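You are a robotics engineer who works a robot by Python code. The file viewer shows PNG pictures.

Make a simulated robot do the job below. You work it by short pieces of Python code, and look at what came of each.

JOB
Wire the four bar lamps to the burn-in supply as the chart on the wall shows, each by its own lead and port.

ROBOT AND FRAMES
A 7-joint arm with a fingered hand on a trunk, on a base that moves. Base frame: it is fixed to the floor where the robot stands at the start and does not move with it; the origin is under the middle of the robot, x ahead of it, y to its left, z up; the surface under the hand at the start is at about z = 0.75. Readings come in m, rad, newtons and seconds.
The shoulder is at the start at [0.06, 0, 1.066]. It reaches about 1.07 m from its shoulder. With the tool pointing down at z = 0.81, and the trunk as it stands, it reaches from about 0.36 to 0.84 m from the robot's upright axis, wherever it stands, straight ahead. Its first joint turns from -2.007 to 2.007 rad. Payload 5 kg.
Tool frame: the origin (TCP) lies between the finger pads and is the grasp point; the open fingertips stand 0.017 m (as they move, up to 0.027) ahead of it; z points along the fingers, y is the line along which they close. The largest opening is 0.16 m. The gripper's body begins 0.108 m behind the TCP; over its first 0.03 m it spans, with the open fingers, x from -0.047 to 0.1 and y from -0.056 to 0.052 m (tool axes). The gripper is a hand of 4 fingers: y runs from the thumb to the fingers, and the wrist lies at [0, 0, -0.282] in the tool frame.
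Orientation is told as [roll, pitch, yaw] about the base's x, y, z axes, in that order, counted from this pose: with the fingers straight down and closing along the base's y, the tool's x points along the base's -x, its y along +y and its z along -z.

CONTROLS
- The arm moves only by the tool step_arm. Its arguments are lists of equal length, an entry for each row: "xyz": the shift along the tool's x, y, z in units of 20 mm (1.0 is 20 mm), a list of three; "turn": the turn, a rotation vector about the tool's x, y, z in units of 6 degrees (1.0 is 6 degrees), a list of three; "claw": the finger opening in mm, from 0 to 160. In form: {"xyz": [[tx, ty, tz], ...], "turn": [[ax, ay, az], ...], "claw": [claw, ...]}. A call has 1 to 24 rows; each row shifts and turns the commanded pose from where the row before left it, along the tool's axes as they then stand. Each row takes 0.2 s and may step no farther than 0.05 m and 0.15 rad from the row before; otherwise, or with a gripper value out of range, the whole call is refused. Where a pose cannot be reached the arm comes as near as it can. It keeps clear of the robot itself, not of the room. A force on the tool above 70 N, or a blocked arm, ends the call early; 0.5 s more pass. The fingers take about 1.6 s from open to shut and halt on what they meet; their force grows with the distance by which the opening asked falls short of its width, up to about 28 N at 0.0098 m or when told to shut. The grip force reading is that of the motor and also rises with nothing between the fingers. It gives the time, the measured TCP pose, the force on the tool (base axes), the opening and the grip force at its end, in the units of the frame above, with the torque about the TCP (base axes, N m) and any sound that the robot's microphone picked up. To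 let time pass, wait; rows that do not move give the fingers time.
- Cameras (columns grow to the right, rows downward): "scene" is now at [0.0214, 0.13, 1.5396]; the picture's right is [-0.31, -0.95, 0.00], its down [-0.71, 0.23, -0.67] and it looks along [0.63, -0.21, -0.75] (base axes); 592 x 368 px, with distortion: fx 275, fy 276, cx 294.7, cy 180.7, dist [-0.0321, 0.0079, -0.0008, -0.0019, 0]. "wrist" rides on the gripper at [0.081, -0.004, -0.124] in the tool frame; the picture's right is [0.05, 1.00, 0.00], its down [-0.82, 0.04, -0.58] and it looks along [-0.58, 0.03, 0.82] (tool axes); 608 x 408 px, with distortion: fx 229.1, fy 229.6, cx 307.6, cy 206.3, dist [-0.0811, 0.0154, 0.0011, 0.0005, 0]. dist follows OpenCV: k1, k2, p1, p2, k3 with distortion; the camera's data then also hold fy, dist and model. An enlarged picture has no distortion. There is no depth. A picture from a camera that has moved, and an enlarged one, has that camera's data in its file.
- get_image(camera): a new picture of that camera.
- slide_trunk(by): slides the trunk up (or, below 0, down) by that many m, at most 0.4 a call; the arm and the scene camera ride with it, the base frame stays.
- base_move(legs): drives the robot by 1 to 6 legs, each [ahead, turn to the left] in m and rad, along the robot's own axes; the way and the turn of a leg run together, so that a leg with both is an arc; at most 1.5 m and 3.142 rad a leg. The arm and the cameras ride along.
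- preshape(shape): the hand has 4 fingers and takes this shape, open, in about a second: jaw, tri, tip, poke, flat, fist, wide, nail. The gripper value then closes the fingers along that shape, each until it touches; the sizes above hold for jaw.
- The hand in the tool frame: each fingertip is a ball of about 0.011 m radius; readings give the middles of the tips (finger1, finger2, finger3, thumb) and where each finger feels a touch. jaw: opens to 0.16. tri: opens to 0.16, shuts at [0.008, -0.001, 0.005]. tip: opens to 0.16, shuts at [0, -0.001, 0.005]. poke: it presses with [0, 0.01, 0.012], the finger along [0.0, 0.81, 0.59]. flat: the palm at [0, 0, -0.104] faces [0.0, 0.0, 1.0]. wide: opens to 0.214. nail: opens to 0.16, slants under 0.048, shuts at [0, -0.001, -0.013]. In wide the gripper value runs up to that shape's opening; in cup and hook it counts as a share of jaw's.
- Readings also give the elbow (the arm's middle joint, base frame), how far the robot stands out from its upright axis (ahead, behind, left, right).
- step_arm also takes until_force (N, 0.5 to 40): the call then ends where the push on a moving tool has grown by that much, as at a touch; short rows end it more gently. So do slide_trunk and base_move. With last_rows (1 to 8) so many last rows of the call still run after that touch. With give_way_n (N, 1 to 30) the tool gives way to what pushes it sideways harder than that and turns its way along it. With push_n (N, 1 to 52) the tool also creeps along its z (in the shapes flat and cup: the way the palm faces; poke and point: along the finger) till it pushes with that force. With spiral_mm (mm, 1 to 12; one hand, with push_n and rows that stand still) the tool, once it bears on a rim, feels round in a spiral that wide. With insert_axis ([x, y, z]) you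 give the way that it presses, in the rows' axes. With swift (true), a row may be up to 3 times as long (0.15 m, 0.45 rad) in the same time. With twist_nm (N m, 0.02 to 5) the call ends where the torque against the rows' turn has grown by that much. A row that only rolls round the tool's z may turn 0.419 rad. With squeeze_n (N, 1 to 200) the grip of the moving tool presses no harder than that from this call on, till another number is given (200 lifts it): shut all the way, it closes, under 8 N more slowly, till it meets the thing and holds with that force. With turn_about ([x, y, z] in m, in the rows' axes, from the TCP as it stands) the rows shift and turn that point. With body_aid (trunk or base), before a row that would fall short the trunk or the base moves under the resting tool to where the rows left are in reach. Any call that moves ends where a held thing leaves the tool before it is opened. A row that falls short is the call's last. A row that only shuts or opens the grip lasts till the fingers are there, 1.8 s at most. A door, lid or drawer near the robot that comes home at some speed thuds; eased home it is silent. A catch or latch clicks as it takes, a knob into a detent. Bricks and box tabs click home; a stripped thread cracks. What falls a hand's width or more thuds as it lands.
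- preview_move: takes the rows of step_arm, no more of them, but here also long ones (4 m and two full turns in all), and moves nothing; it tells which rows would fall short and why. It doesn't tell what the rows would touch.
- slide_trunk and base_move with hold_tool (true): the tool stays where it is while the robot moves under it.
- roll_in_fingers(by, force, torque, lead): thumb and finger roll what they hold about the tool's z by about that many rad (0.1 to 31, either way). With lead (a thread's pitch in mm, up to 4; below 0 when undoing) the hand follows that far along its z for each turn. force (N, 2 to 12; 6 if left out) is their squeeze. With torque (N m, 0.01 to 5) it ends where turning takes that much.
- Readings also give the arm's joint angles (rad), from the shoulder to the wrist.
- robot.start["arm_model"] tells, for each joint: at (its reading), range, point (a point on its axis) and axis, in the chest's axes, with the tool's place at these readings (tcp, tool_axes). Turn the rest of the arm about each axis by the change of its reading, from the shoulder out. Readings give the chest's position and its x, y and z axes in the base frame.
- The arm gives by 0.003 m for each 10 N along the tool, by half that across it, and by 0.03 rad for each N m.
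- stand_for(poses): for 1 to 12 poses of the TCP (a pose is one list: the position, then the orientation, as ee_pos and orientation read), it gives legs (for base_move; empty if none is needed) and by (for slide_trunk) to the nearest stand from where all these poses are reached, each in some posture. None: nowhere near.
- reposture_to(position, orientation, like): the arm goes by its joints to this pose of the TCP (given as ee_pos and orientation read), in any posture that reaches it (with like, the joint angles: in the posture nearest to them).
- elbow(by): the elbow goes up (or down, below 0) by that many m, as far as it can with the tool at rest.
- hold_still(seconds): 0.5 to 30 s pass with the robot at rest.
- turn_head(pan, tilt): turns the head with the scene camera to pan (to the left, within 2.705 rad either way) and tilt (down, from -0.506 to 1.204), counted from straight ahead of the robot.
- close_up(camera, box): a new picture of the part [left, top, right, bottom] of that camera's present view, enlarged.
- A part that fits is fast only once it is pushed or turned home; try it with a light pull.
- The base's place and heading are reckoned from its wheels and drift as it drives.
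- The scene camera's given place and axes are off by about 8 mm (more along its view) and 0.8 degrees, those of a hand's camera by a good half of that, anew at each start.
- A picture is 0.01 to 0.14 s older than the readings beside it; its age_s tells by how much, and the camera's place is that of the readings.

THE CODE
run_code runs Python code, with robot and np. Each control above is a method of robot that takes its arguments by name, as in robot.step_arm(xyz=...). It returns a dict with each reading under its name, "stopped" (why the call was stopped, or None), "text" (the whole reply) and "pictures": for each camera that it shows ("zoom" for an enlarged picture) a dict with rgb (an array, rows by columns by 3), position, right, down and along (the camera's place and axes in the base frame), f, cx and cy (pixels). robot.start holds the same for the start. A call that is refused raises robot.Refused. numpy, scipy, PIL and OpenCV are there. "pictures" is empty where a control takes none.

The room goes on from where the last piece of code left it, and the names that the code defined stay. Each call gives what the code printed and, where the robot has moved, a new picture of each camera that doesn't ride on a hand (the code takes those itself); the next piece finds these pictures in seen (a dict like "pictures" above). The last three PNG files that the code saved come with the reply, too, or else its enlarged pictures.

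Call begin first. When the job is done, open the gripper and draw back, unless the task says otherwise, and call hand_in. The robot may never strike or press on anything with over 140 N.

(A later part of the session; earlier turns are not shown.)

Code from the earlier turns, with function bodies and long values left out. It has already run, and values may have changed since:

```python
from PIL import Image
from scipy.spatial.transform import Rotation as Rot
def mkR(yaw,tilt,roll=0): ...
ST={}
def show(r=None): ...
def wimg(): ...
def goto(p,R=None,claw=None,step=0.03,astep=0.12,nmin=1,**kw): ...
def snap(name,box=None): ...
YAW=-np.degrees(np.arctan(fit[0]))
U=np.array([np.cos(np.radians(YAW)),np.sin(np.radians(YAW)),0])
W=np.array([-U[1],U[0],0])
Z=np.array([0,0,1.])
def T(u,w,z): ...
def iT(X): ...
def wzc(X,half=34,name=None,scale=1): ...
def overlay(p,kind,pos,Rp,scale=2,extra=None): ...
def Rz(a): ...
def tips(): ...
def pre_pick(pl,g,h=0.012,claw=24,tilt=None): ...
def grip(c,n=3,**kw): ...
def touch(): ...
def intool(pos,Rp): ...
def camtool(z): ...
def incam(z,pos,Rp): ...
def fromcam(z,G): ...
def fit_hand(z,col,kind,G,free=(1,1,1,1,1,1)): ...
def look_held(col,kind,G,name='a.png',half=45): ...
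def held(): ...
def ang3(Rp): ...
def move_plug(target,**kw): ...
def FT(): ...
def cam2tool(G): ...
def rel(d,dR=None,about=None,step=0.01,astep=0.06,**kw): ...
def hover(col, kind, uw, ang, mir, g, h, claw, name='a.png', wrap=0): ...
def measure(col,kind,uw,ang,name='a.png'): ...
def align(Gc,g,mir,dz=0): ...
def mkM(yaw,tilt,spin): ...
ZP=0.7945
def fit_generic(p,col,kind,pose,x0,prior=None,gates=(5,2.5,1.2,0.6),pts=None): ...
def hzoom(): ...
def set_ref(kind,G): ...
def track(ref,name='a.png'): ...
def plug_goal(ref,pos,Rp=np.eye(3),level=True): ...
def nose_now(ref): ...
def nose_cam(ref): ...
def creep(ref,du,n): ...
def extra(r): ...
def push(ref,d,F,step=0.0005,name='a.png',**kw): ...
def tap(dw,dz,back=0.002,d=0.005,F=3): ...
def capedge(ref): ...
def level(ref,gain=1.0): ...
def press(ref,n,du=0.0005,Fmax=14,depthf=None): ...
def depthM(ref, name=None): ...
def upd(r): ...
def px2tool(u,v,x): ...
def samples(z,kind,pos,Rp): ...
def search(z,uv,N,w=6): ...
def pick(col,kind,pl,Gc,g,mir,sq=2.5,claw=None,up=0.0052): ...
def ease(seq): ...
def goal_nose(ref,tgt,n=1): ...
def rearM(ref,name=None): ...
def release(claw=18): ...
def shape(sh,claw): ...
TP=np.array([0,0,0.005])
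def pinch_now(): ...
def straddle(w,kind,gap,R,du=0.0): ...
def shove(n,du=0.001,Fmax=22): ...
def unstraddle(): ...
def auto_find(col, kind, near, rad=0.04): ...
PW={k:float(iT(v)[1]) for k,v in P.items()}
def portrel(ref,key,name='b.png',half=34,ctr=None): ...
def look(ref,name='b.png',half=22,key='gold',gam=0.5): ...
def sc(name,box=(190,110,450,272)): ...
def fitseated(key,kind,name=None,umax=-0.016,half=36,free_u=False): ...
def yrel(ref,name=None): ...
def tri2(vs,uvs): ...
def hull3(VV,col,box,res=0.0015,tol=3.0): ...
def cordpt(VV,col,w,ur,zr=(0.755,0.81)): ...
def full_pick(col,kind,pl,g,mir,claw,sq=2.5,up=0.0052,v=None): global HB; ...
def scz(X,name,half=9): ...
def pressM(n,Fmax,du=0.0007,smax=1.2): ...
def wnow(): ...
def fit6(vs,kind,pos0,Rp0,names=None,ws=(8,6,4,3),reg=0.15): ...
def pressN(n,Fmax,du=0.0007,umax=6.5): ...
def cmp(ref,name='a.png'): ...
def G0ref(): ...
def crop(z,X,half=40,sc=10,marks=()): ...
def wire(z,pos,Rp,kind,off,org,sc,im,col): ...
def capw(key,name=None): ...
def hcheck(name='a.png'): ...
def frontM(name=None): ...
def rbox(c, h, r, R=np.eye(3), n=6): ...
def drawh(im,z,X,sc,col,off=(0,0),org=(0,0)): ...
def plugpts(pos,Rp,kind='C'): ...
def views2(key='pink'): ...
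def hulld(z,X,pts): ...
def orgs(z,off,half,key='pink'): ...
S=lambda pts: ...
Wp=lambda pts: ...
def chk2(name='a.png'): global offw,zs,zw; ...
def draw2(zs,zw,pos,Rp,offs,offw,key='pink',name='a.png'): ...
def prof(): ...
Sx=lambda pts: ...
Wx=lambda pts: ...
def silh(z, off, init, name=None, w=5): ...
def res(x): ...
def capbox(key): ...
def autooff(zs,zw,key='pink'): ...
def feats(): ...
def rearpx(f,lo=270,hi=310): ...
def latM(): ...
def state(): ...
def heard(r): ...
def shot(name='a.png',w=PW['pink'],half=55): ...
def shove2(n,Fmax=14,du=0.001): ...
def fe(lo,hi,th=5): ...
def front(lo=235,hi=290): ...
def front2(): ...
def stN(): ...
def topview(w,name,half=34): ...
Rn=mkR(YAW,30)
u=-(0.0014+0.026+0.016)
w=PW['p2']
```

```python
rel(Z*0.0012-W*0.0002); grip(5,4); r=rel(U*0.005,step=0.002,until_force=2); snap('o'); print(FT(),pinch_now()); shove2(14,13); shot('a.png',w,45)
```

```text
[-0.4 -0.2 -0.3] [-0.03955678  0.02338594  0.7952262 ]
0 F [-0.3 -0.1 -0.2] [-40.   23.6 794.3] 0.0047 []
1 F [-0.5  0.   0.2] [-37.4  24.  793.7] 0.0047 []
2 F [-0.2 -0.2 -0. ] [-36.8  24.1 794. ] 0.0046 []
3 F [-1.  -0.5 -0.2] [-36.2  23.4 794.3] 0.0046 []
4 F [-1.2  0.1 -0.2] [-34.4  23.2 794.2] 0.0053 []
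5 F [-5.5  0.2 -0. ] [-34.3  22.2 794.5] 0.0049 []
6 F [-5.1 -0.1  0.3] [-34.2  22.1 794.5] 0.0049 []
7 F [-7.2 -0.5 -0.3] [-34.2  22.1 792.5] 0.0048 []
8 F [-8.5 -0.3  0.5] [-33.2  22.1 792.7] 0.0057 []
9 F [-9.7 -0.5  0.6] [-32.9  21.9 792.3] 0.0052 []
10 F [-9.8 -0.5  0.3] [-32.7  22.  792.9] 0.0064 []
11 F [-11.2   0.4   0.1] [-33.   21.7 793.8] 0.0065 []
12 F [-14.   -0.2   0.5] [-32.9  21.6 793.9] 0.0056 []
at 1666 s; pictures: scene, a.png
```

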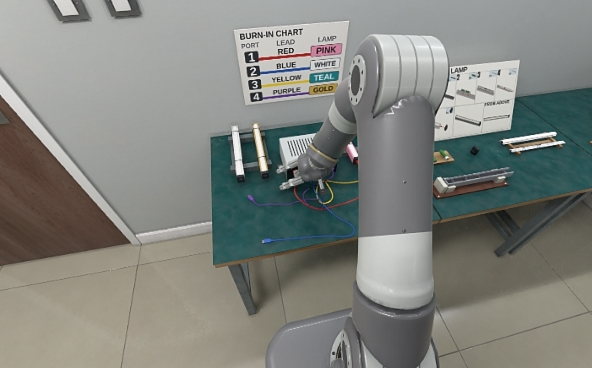

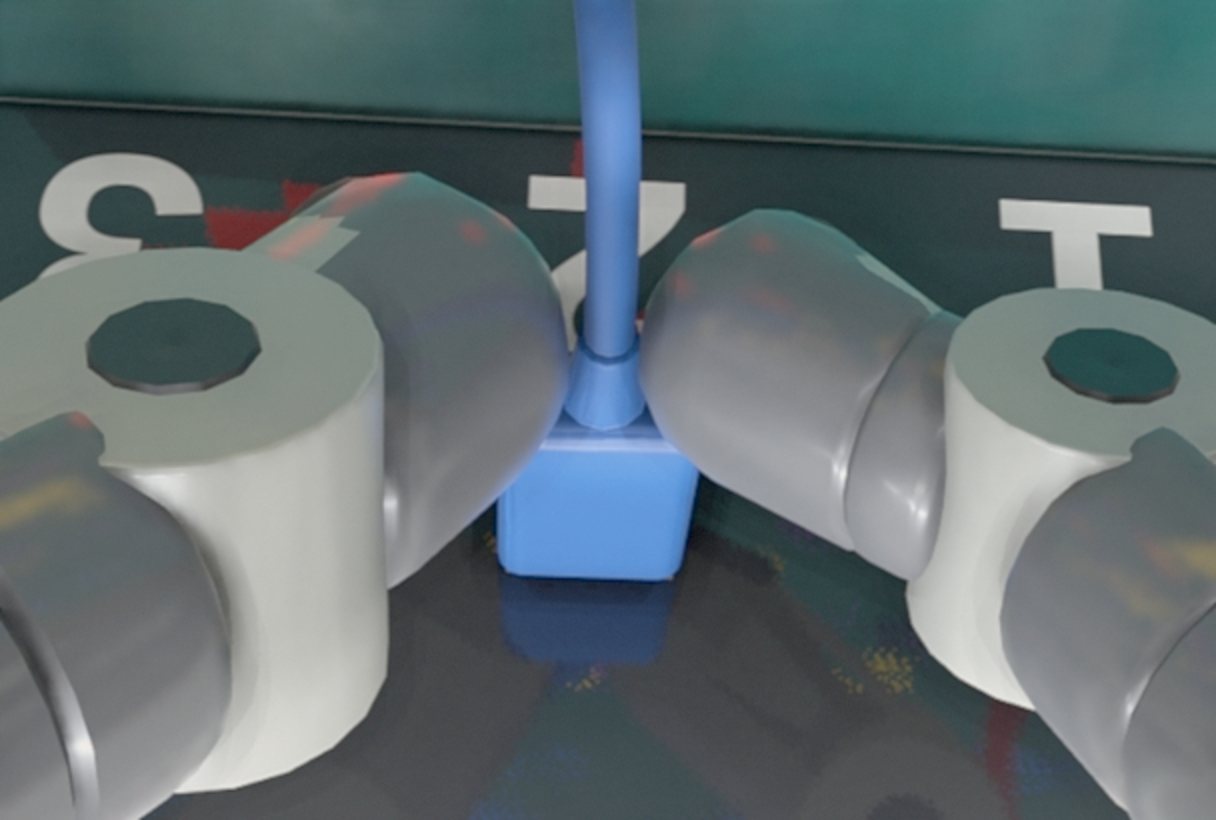

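```python
r=rel(-U*0.008,step=0.002); print(heard(r)); grip(16,4); snap('o'); print(FT(),touch()); shot('a.png',w,45)
r=rel(-U*0.002+Z*0.06,step=0.008,until_force=3); print(heard(r))
goto(T(-0.09,0.2,0.89),mkR(YAW+15,0),step=0.02); shape('nail',18)
pl,Gc=hover('purple','C',np.array([-0.0534,0.2488]),26.5,False,0.0155,0.075,18,'b.png'); print([iT(t).round(3) for t in tips()])
z=wimg(); Image.fromarray(z['rgb']).resize((1216,816),Image.BICUBIC).save('c.png')
```

```text
[]
[-0.4 -0.3  0.3] []
[]
purple C front at [-0.0531  0.2488  0.7532] ang 29.0 n 336 rms 0.26
[array([-0.149,  0.342,  0.843]), array([-0.074,  0.261,  0.839]), array([-0.096,  0.369,  0.842]), array([-0.057,  0.223,  0.841])]
at 1682 s; pictures: scene, a.png, b.png, c.png
```

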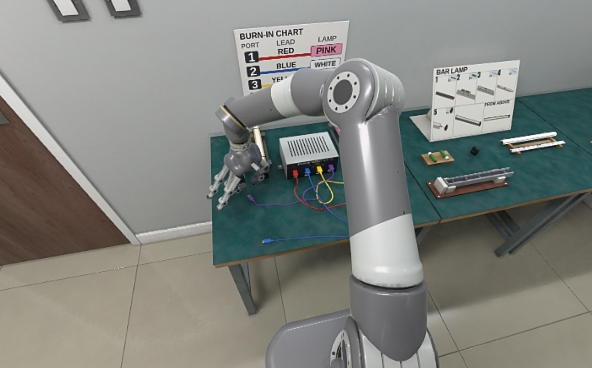

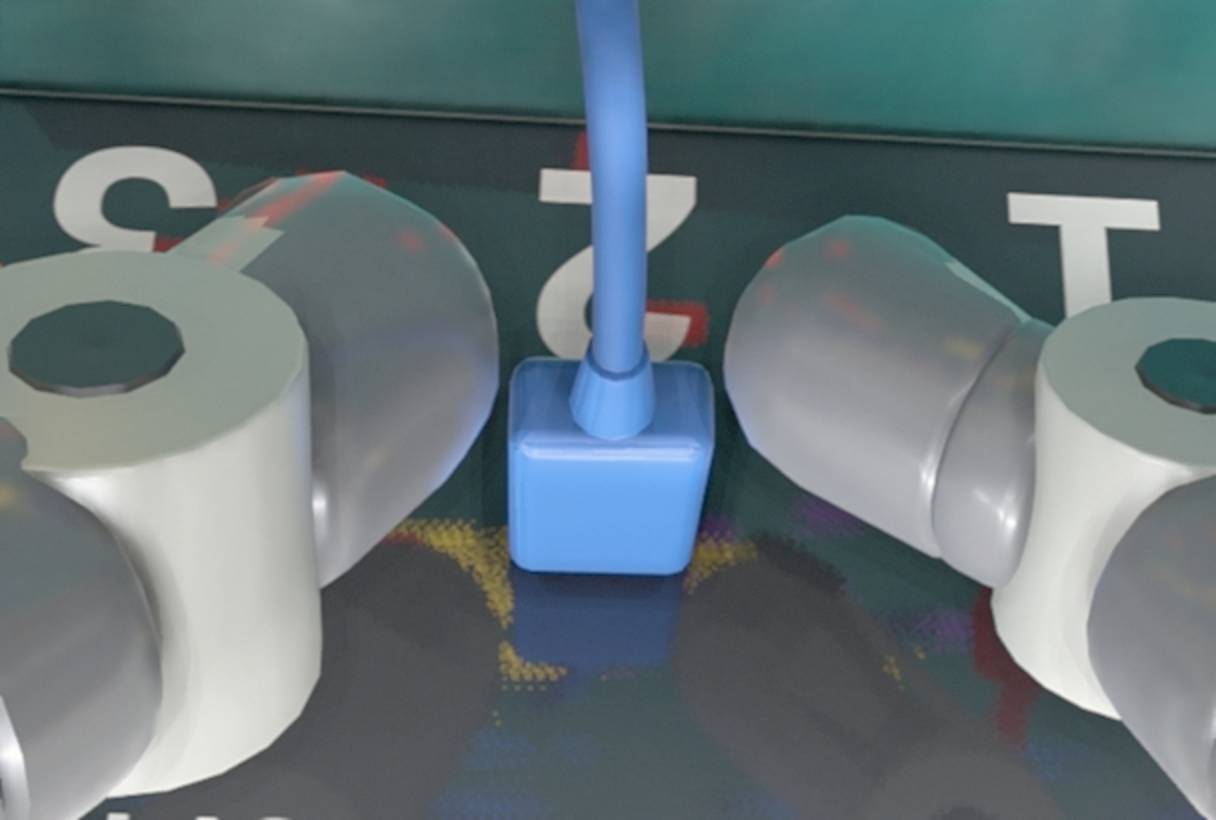

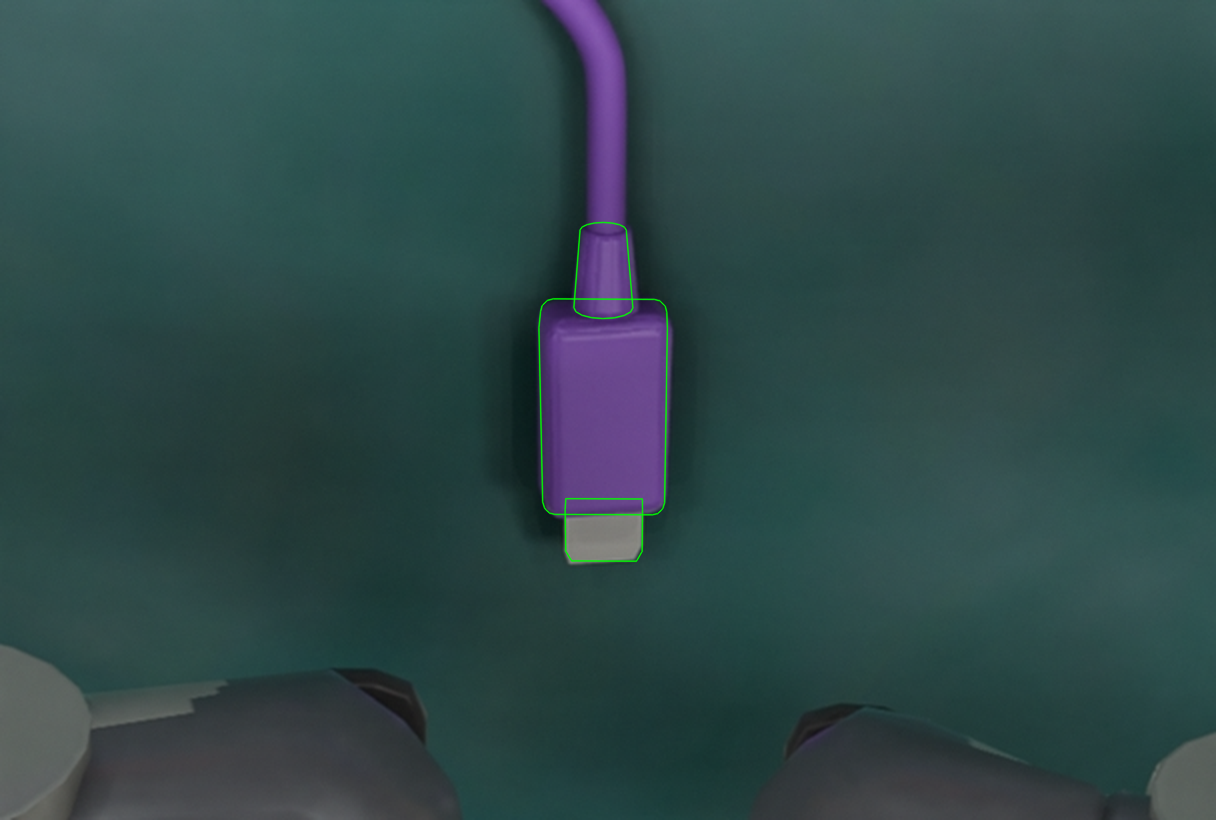

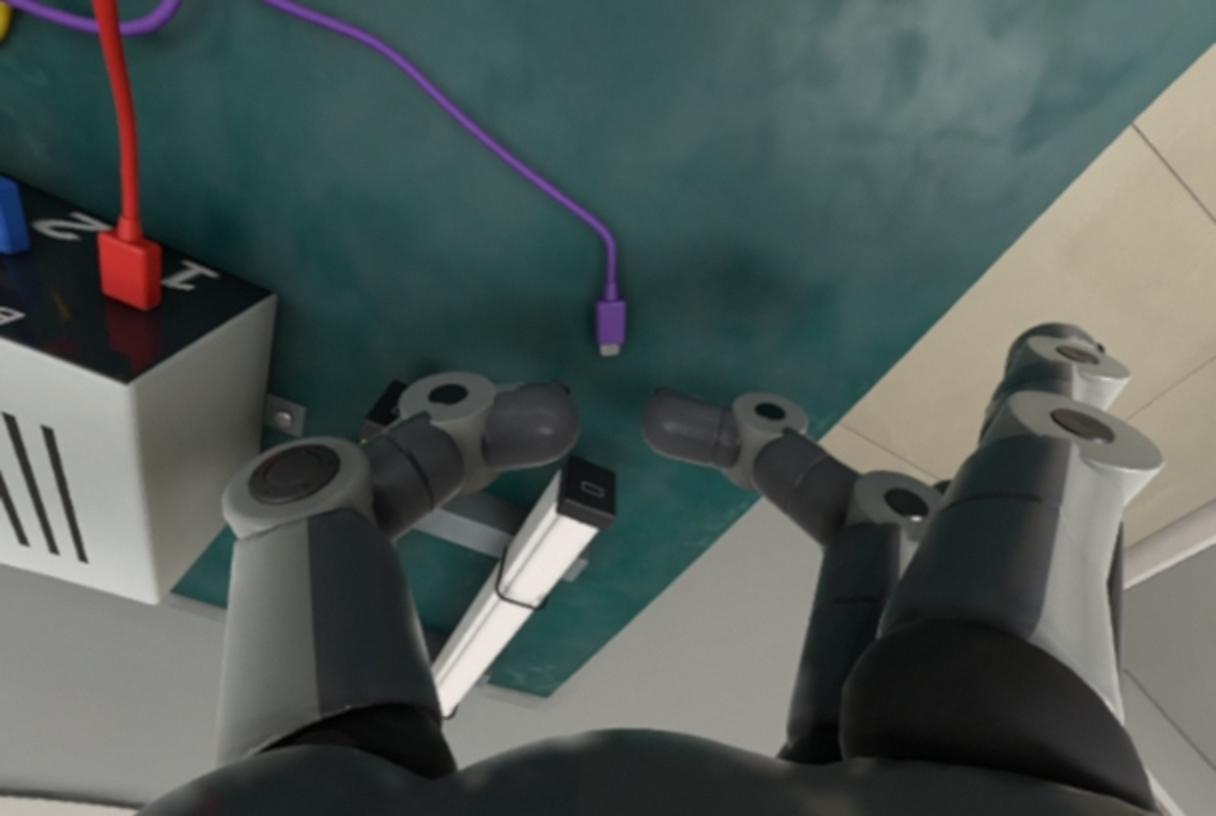

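```python
pl,Gc=hover('purple','C',iT(pl[0])[:2],pl[2],False,0.0155,0.025,18,'b.png'); print(FT(),touch())
z=wzc(pl[0]-Rz(np.radians(YAW+pl[2]))[:,0]*0.011,34); pos,Rp=fit6([z],'C',pl[0],Rz(np.radians(YAW+pl[2])),['a.png'])
```

```text
purple C front at [-0.0524  0.25    0.7532] ang 28.8 n 415 rms 0.25
[ 0.1 -0.2  0.3] []
fit [-0.0525  0.2496  0.7539] [-12.    0.3  28.1] mad 0.3 [0. 0.]
at 1683 s; pictures: scene, b.png, a.png
```

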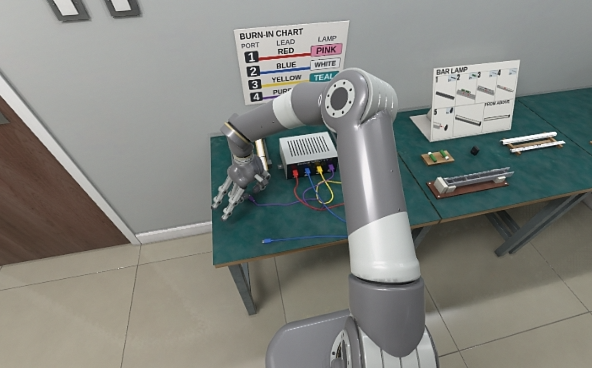

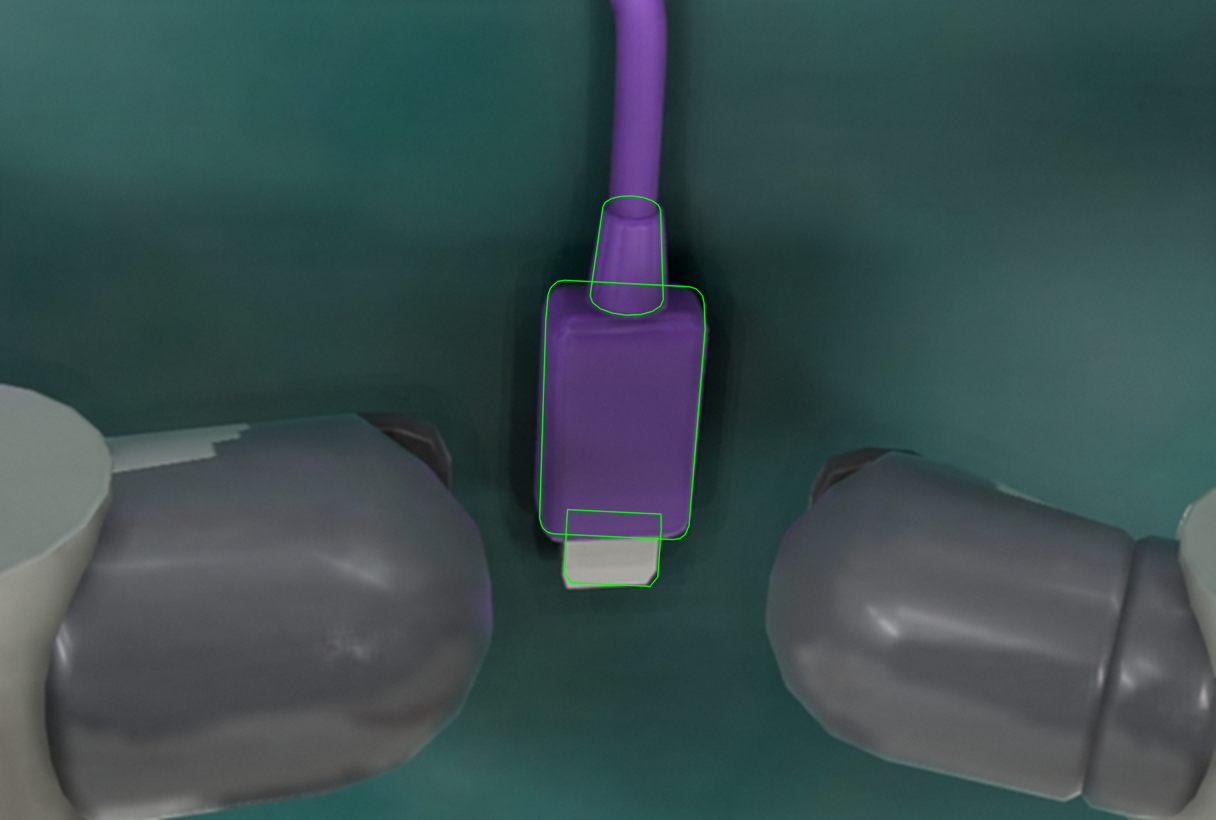

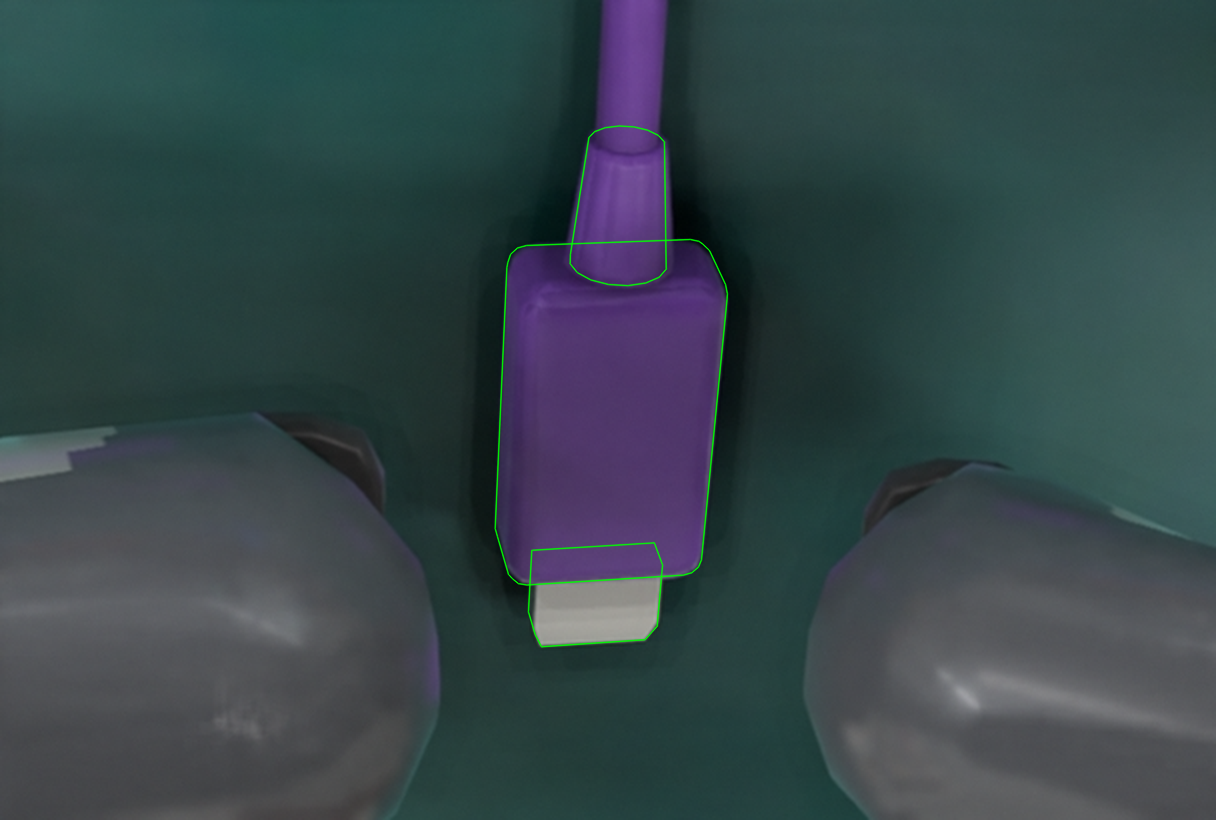

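```python
pl=(pl[0],pl[1],28.3) if len(pl)==3 else pl
REF=full_pick('purple','C',pl,0.016,False,18,sq=2.6,up=0.004)
z=hzoom(); pos,Rp=fromcam(z,REF['G']); pos,Rp=fit6([z],'C',pos,Rp,['b.png'],ws=(5,4,3))
```

```text
purple C front at [-0.0518  0.2496  0.7532] ang 29.3 n 416 rms 0.26
align mm [ 1.  -1.9 19.3] dyaw 0.7
purple C front at [-0.052   0.2497  0.7532] ang 29.2 n 462 rms 0.25
align mm [ 0.3 -0.5 10.4] dyaw 0.0
STOP stopped in row 17: the force on the tool changed by as much as was asked; the commanded pose now lies on the row's line, as far along as the tool got
t 1690.0 p [0.7456, 0.0973, 0.7482] o [-0.3  0.1 23.2] F [-0.6, -0.3, -0.7] T [-0.02, -0.04, 0.02] w 0.0183 gf 0.1 stop stopped in row 17: the force on the tool changed by as much as was asked; the commanded pose now lies on the row's line, as far along as the tool got
['touch: [-, [0.0002, 0.0192, -0.0018], -, -]']
t 1693.3 p [0.746, 0.0977, 0.7533] o [ 0.   0.1 23.1] F [-1.3, 0.2, 2.5] T [0.19, 0.03, 0.0] w 0.0061 gf 2.5 stop None
[[0.0302, 0.114, -0.0074], [-0.0003, 0.0128, -0.0119], [-0.0304, 0.1142, -0.0054], [-0.0008, -0.0165, -0.0132]] ['touch: [[0.0298, 0.1143, 0.0026], [0.0009, 0.0047, -0.0039], [-0.0291, 0.114, 0.003], [-0.0004, -0.0078, -0.0025]]']
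purple C front at [-0.0517  0.2481  0.7532] ang 27.7 n 308 rms 0.26
in tool [-16.   -1.8   1. ]
fit [-0.0528  0.2479  0.7558] [-1.1 -3.2 29.1] mad 0.57 [0. 0.]
at 1693 s; pictures: scene, a.png, b.png
```

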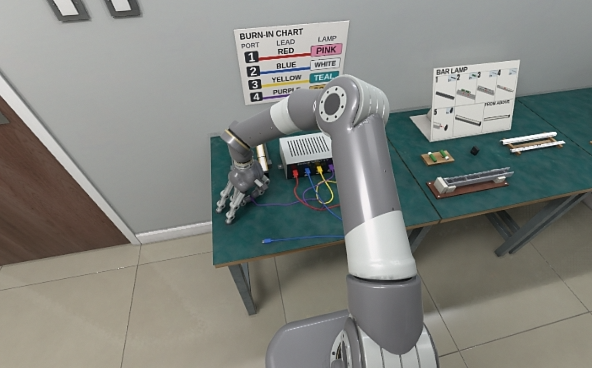

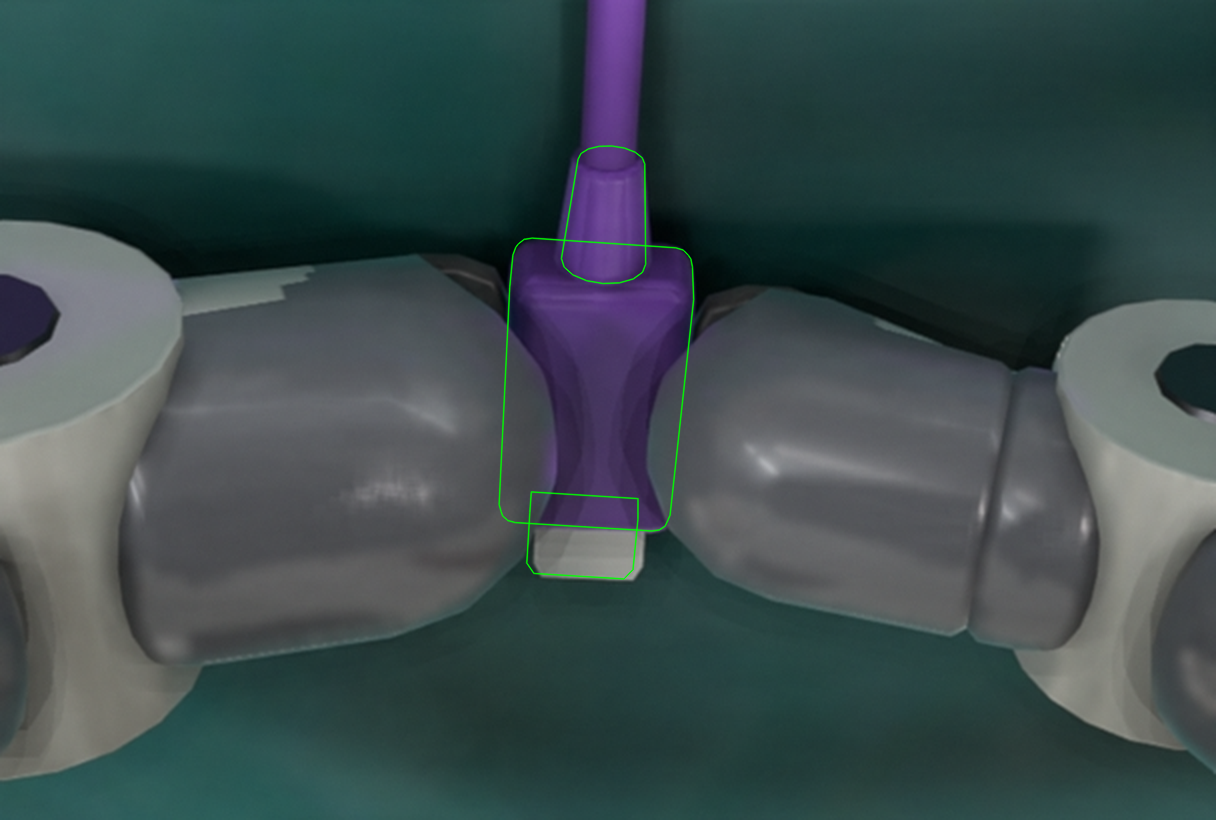

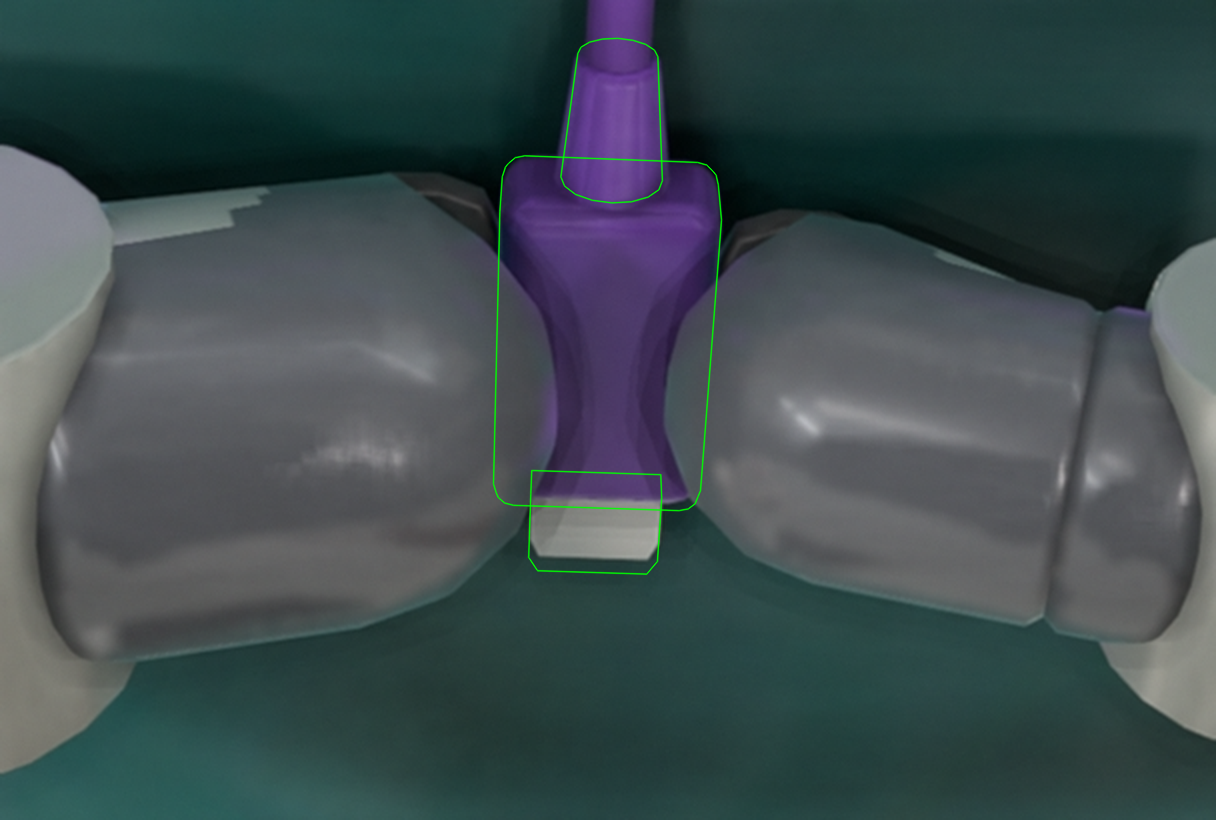

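```python
z=hzoom(); pos,Rp=fromcam(z,REF['G']); Rp=Rz(np.radians(YAW+29.2))@Rot.from_rotvec([np.radians(-1),0,0]).as_matrix()
ray=pos-z['position']; pos=pos+ray*(-0.0008/-ray[2])*(1 if True else 0)*1.0 if False else pos-ray/abs(ray[2])*0.0008
pos=pos+Rp[:,1]*0.0003+Rp[:,0]*0.0001
REF=set_ref('C',incam(z,pos,Rp)); RG=G0ref(); print(cam2tool(REF['G'])[0]*1000); Image.fromarray(overlay(z,'C',pos,Rp)).save('c.png'); fA=fe(15,330); print(fA)
rel(Z*0.012-U*0.004,step=0.003); snap('o'); print(fe(15,330),ST['r']['grip_width'])
for (u,w,z,h) in [(-0.065,0.235,0.785,18),(-0.055,0.195,0.797,0),(-0.03,PW['gold']+0.004,ZP+0.0005,0)]:
    p,R=plug_goal(RG,T(u,w,z),Rz(np.radians(h))); r=goto(p,R,step=0.008,astep=0.06,until_force=3)
    if r['stopped']: break
snap('o'); print(FT(),touch(),ST['r']['fingertips']); track(REF,None); cmp(REF,'a.png')
z=wimg(); Image.fromarray(z['rgb']).resize((1216,816),Image.BICUBIC).save('b.png')
```

```text
[-15.46597738  -1.51426633   0.22259098]
[(36.8, 7), (103.9, 7), (108.7, 8), (249.3, 23), (278.9, 37)]
[(37.0, 5), (103.5, 7), (108.3, 9), (247.6, 27), (276.7, 39)] 0.0058
[-0.3 -0.2  0. ] ['touch: [-, [0.0, 0.0051, -0.0031], -, [-0.001, -0.008, -0.0017]]'] [[0.03, 0.1123, -0.0061], [-0.0003, 0.0128, -0.0119], [-0.0306, 0.1131, -0.0048], [-0.0008, -0.0165, -0.0132]]
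slip [ 0.27  0.16 -0.59 -0.78 -0.5  -0.26] n 85 mad px 0.22 | plug [-0.0308  0.1854  0.7932] [-0.8 -0.5 -0.5]
[(np.float64(36.8), 7), (np.float64(41.8), 4), (np.float64(99.9), 4), (np.float64(103.8), 7), (np.float64(108.6), 8), (np.float64(249.4), 24), (np.float64(263.2), 4), (np.float64(278.9), 38)]
[(np.float64(35.3), 5), (np.float64(41.2), 4), (np.float64(99.4), 6), (np.float64(108.5), 15), (np.float64(112.8), 4), (np.float64(118.6), 8), (np.float64(247.8), 27), (np.float64(261.2), 4), (np.float64(272.6), 4), (np.float64(276.7), 30), (np.float64(331.8), 15)]
at 1701 s; pictures: scene, c.png, a.png, b.png
```

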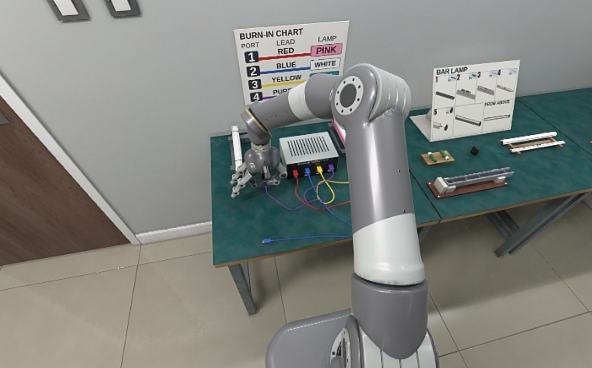

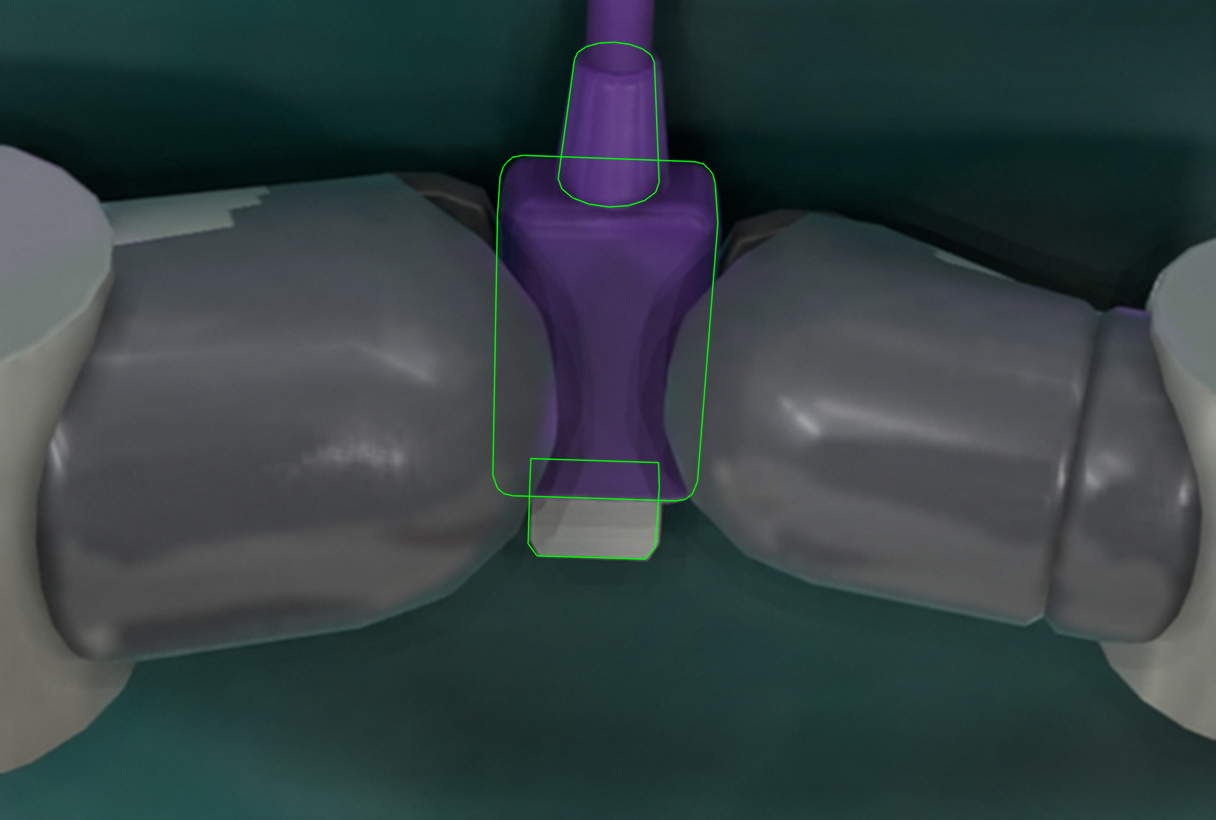

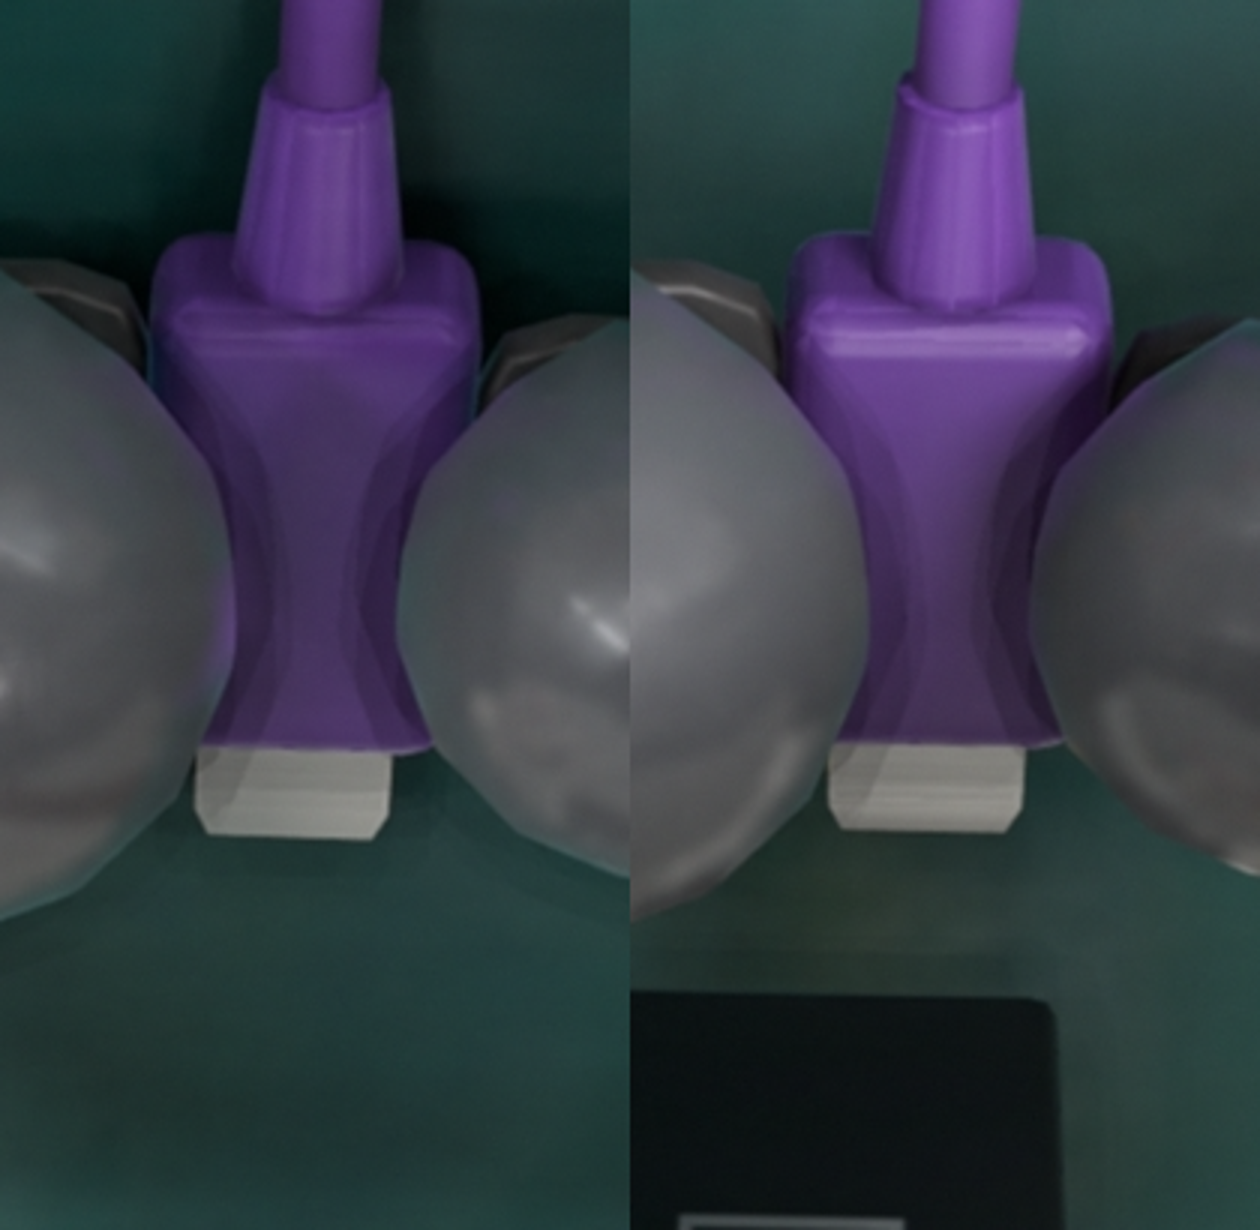

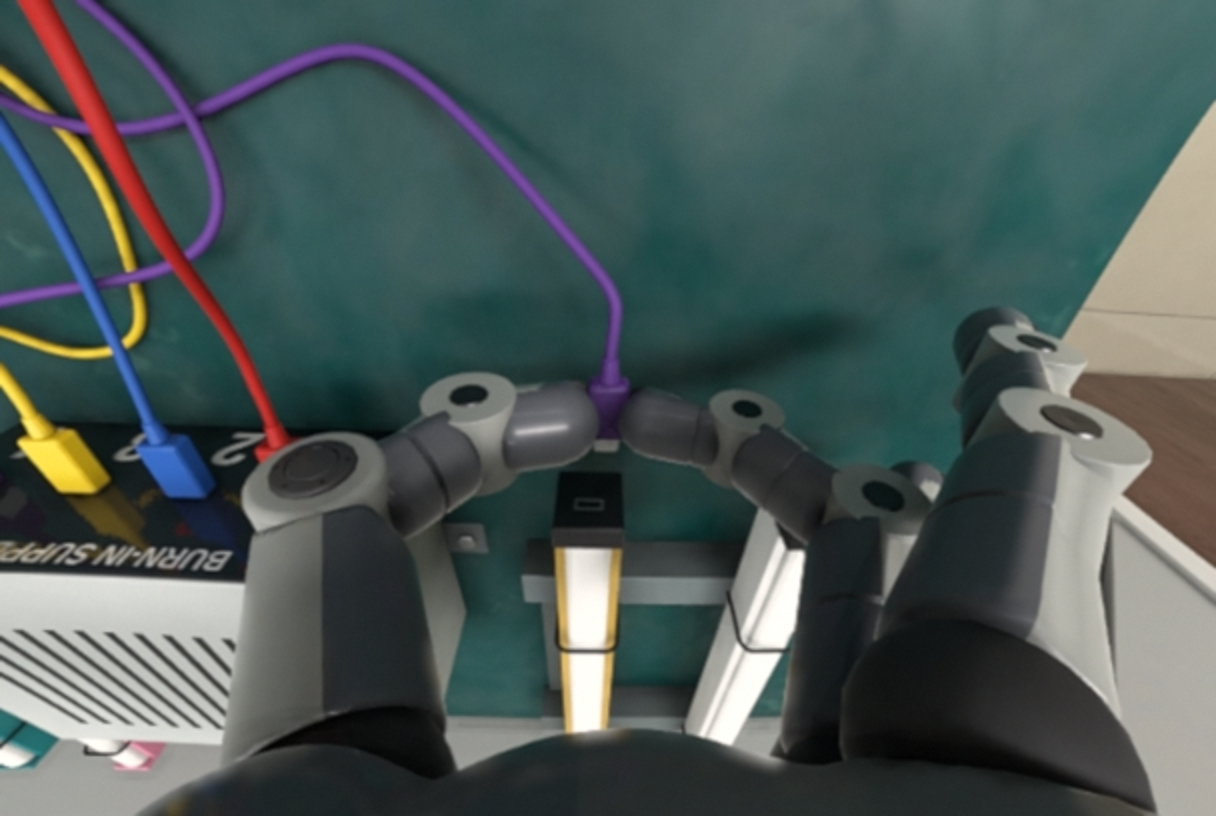

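```python
upd(robot.hold_still(seconds=0.5)); show(); print(FT(), iT(ST['p']), nose_now(RG), fe(225,295))
look(REF,'b.png',35,'gold')
z=hzoom(); Image.fromarray(z['rgb']).resize((1216,816),Image.BICUBIC).save('a.png')
print([iT(t).round(4) for t in tips()]); print(ST['r']['text'])
```

```text
t 1701.1 p [0.7599, 0.0388, 0.7934] o [ 0.9  0.2 -6.3] F [-0.5, 0.3, -0.6] T [0.01, 0.01, 0.0] w 0.0058 gf 2.6 stop None
[-0.4  0.3 -0.1] [-0.04747279  0.18577744  0.7934    ] [-0.02551797  0.18412878  0.79309435] [(247.8, 25), (276.7, 28)]
[array([-0.0767,  0.2982,  0.8014]), array([-0.0471,  0.1984,  0.8055]), array([-0.0161,  0.2986,  0.7999]), array([-0.0467,  0.1691,  0.8063])]
time: 1701.1
ee_pos: [0.7599, 0.0388, 0.7934]
orientation: [0.016, 0.003, -0.11]
contact_force: [-0.5, 0.3, -0.6]
mean force: [-0.34, 0.29, -0.13]
ft_torque: [0.01, 0.01, 0.0]
grip_width: 0.0058
gripper_force: 2.6
shape: nail
fingertips: [[0.03, 0.1123, -0.0061], [-0.0003, 0.0128, -0.0119], [-0.0306, 0.1131, -0.0048], [-0.0008, -0.0165, -0.0132]]
touch: [-, [-0.0002, 0.0048, -0.0033], -, [-0.0003, -0.0083, -0.0022]]
joint angles: [0.243, 0.874, 0.634, 1.548, -0.876, 1.07, -1.271]
elbow: [0.4573, -0.101, 1.2863]
trunk travel left (down, up): [-0.673, 0.317]
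robot x, y, heading: [0.0867, -0.01, -0.105]
stands out: [0.722, 0.302, 0.345, 0.345]
chest position: [0.0903, -0.0087, 1.0636]
chest axes: [[0.9945, -0.1044, -0.0001], [0.1044, 0.9945, -0.0001], [0.0001, 0.0001, 1.0]]
head pan, tilt: [-0.202, 0.85]
at 1701 s; pictures: scene, b.png, a.png
```

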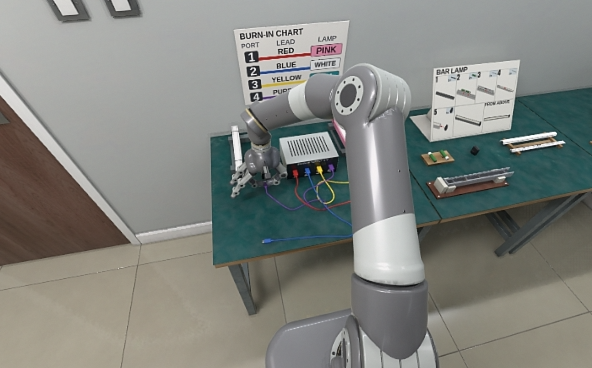

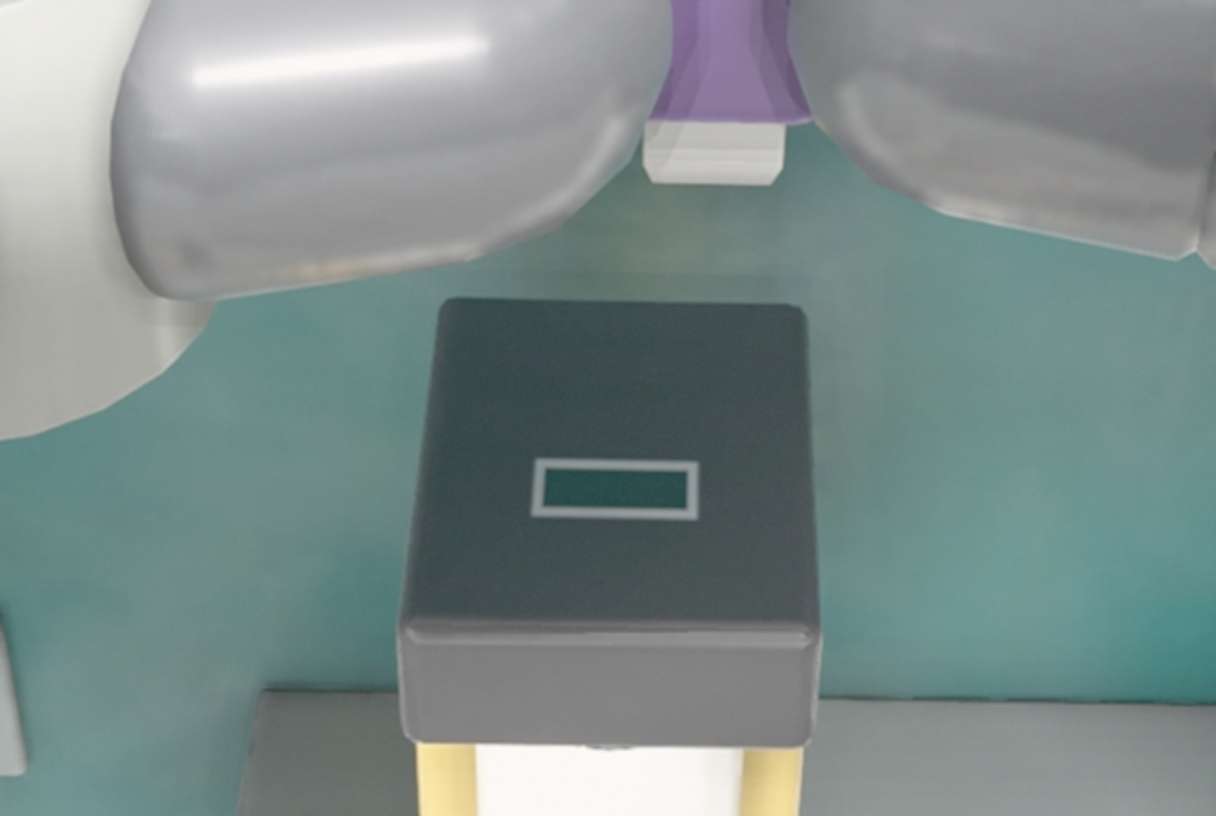

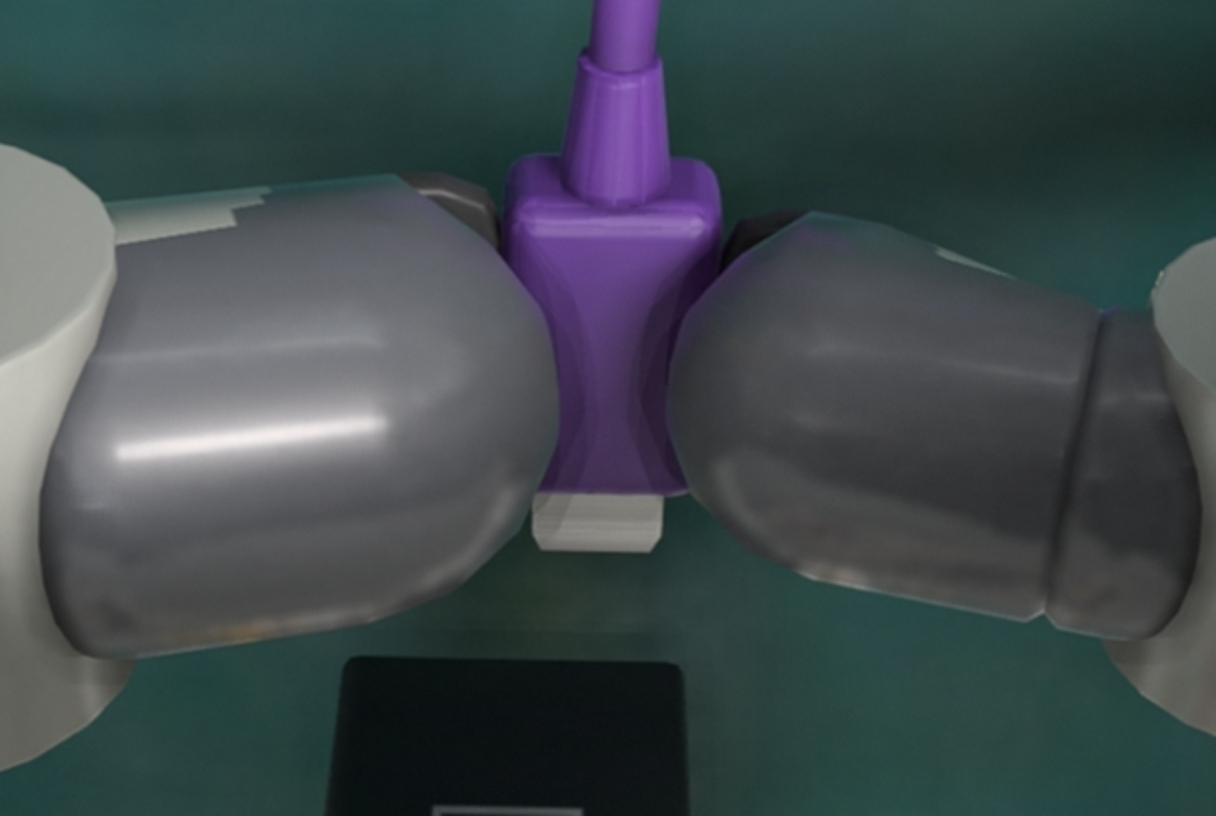

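```python
for tgt in (-0.016,-0.006):
    p,R=plug_goal(RG,T(tgt-0.0065,0.1835,ZP+0.0003))
    goto(p,R,step=0.003,until_force=4); upd(robot.hold_still(seconds=0.5))
    print(FT(), nose_now(RG).round(4), nose_cam(RG).round(4), fe(225,295), [iT(t).round(4) for t in tips()][2], ST['r']['grip_width'])
look(REF,'b.png',24,'gold')
```

```text
[ 0.4 -0.1  0. ] [-0.016   0.1836  0.7974] [-0.0184  0.1857  0.7975] [(247.8, 27), (276.9, 44)] [-0.0066  0.2981  0.8042] 0.0058
[ 0.2  0.3 -0.2] [-0.0059  0.1833  0.7936] [-0.0055  0.1848  0.7945] [(247.8, 19), (253.8, 6), (267.1, 5), (271.4, 5), (276.4, 13)] [0.0026 0.2978 0.8009] 0.0058
at 1705 s; pictures: scene, b.png
```

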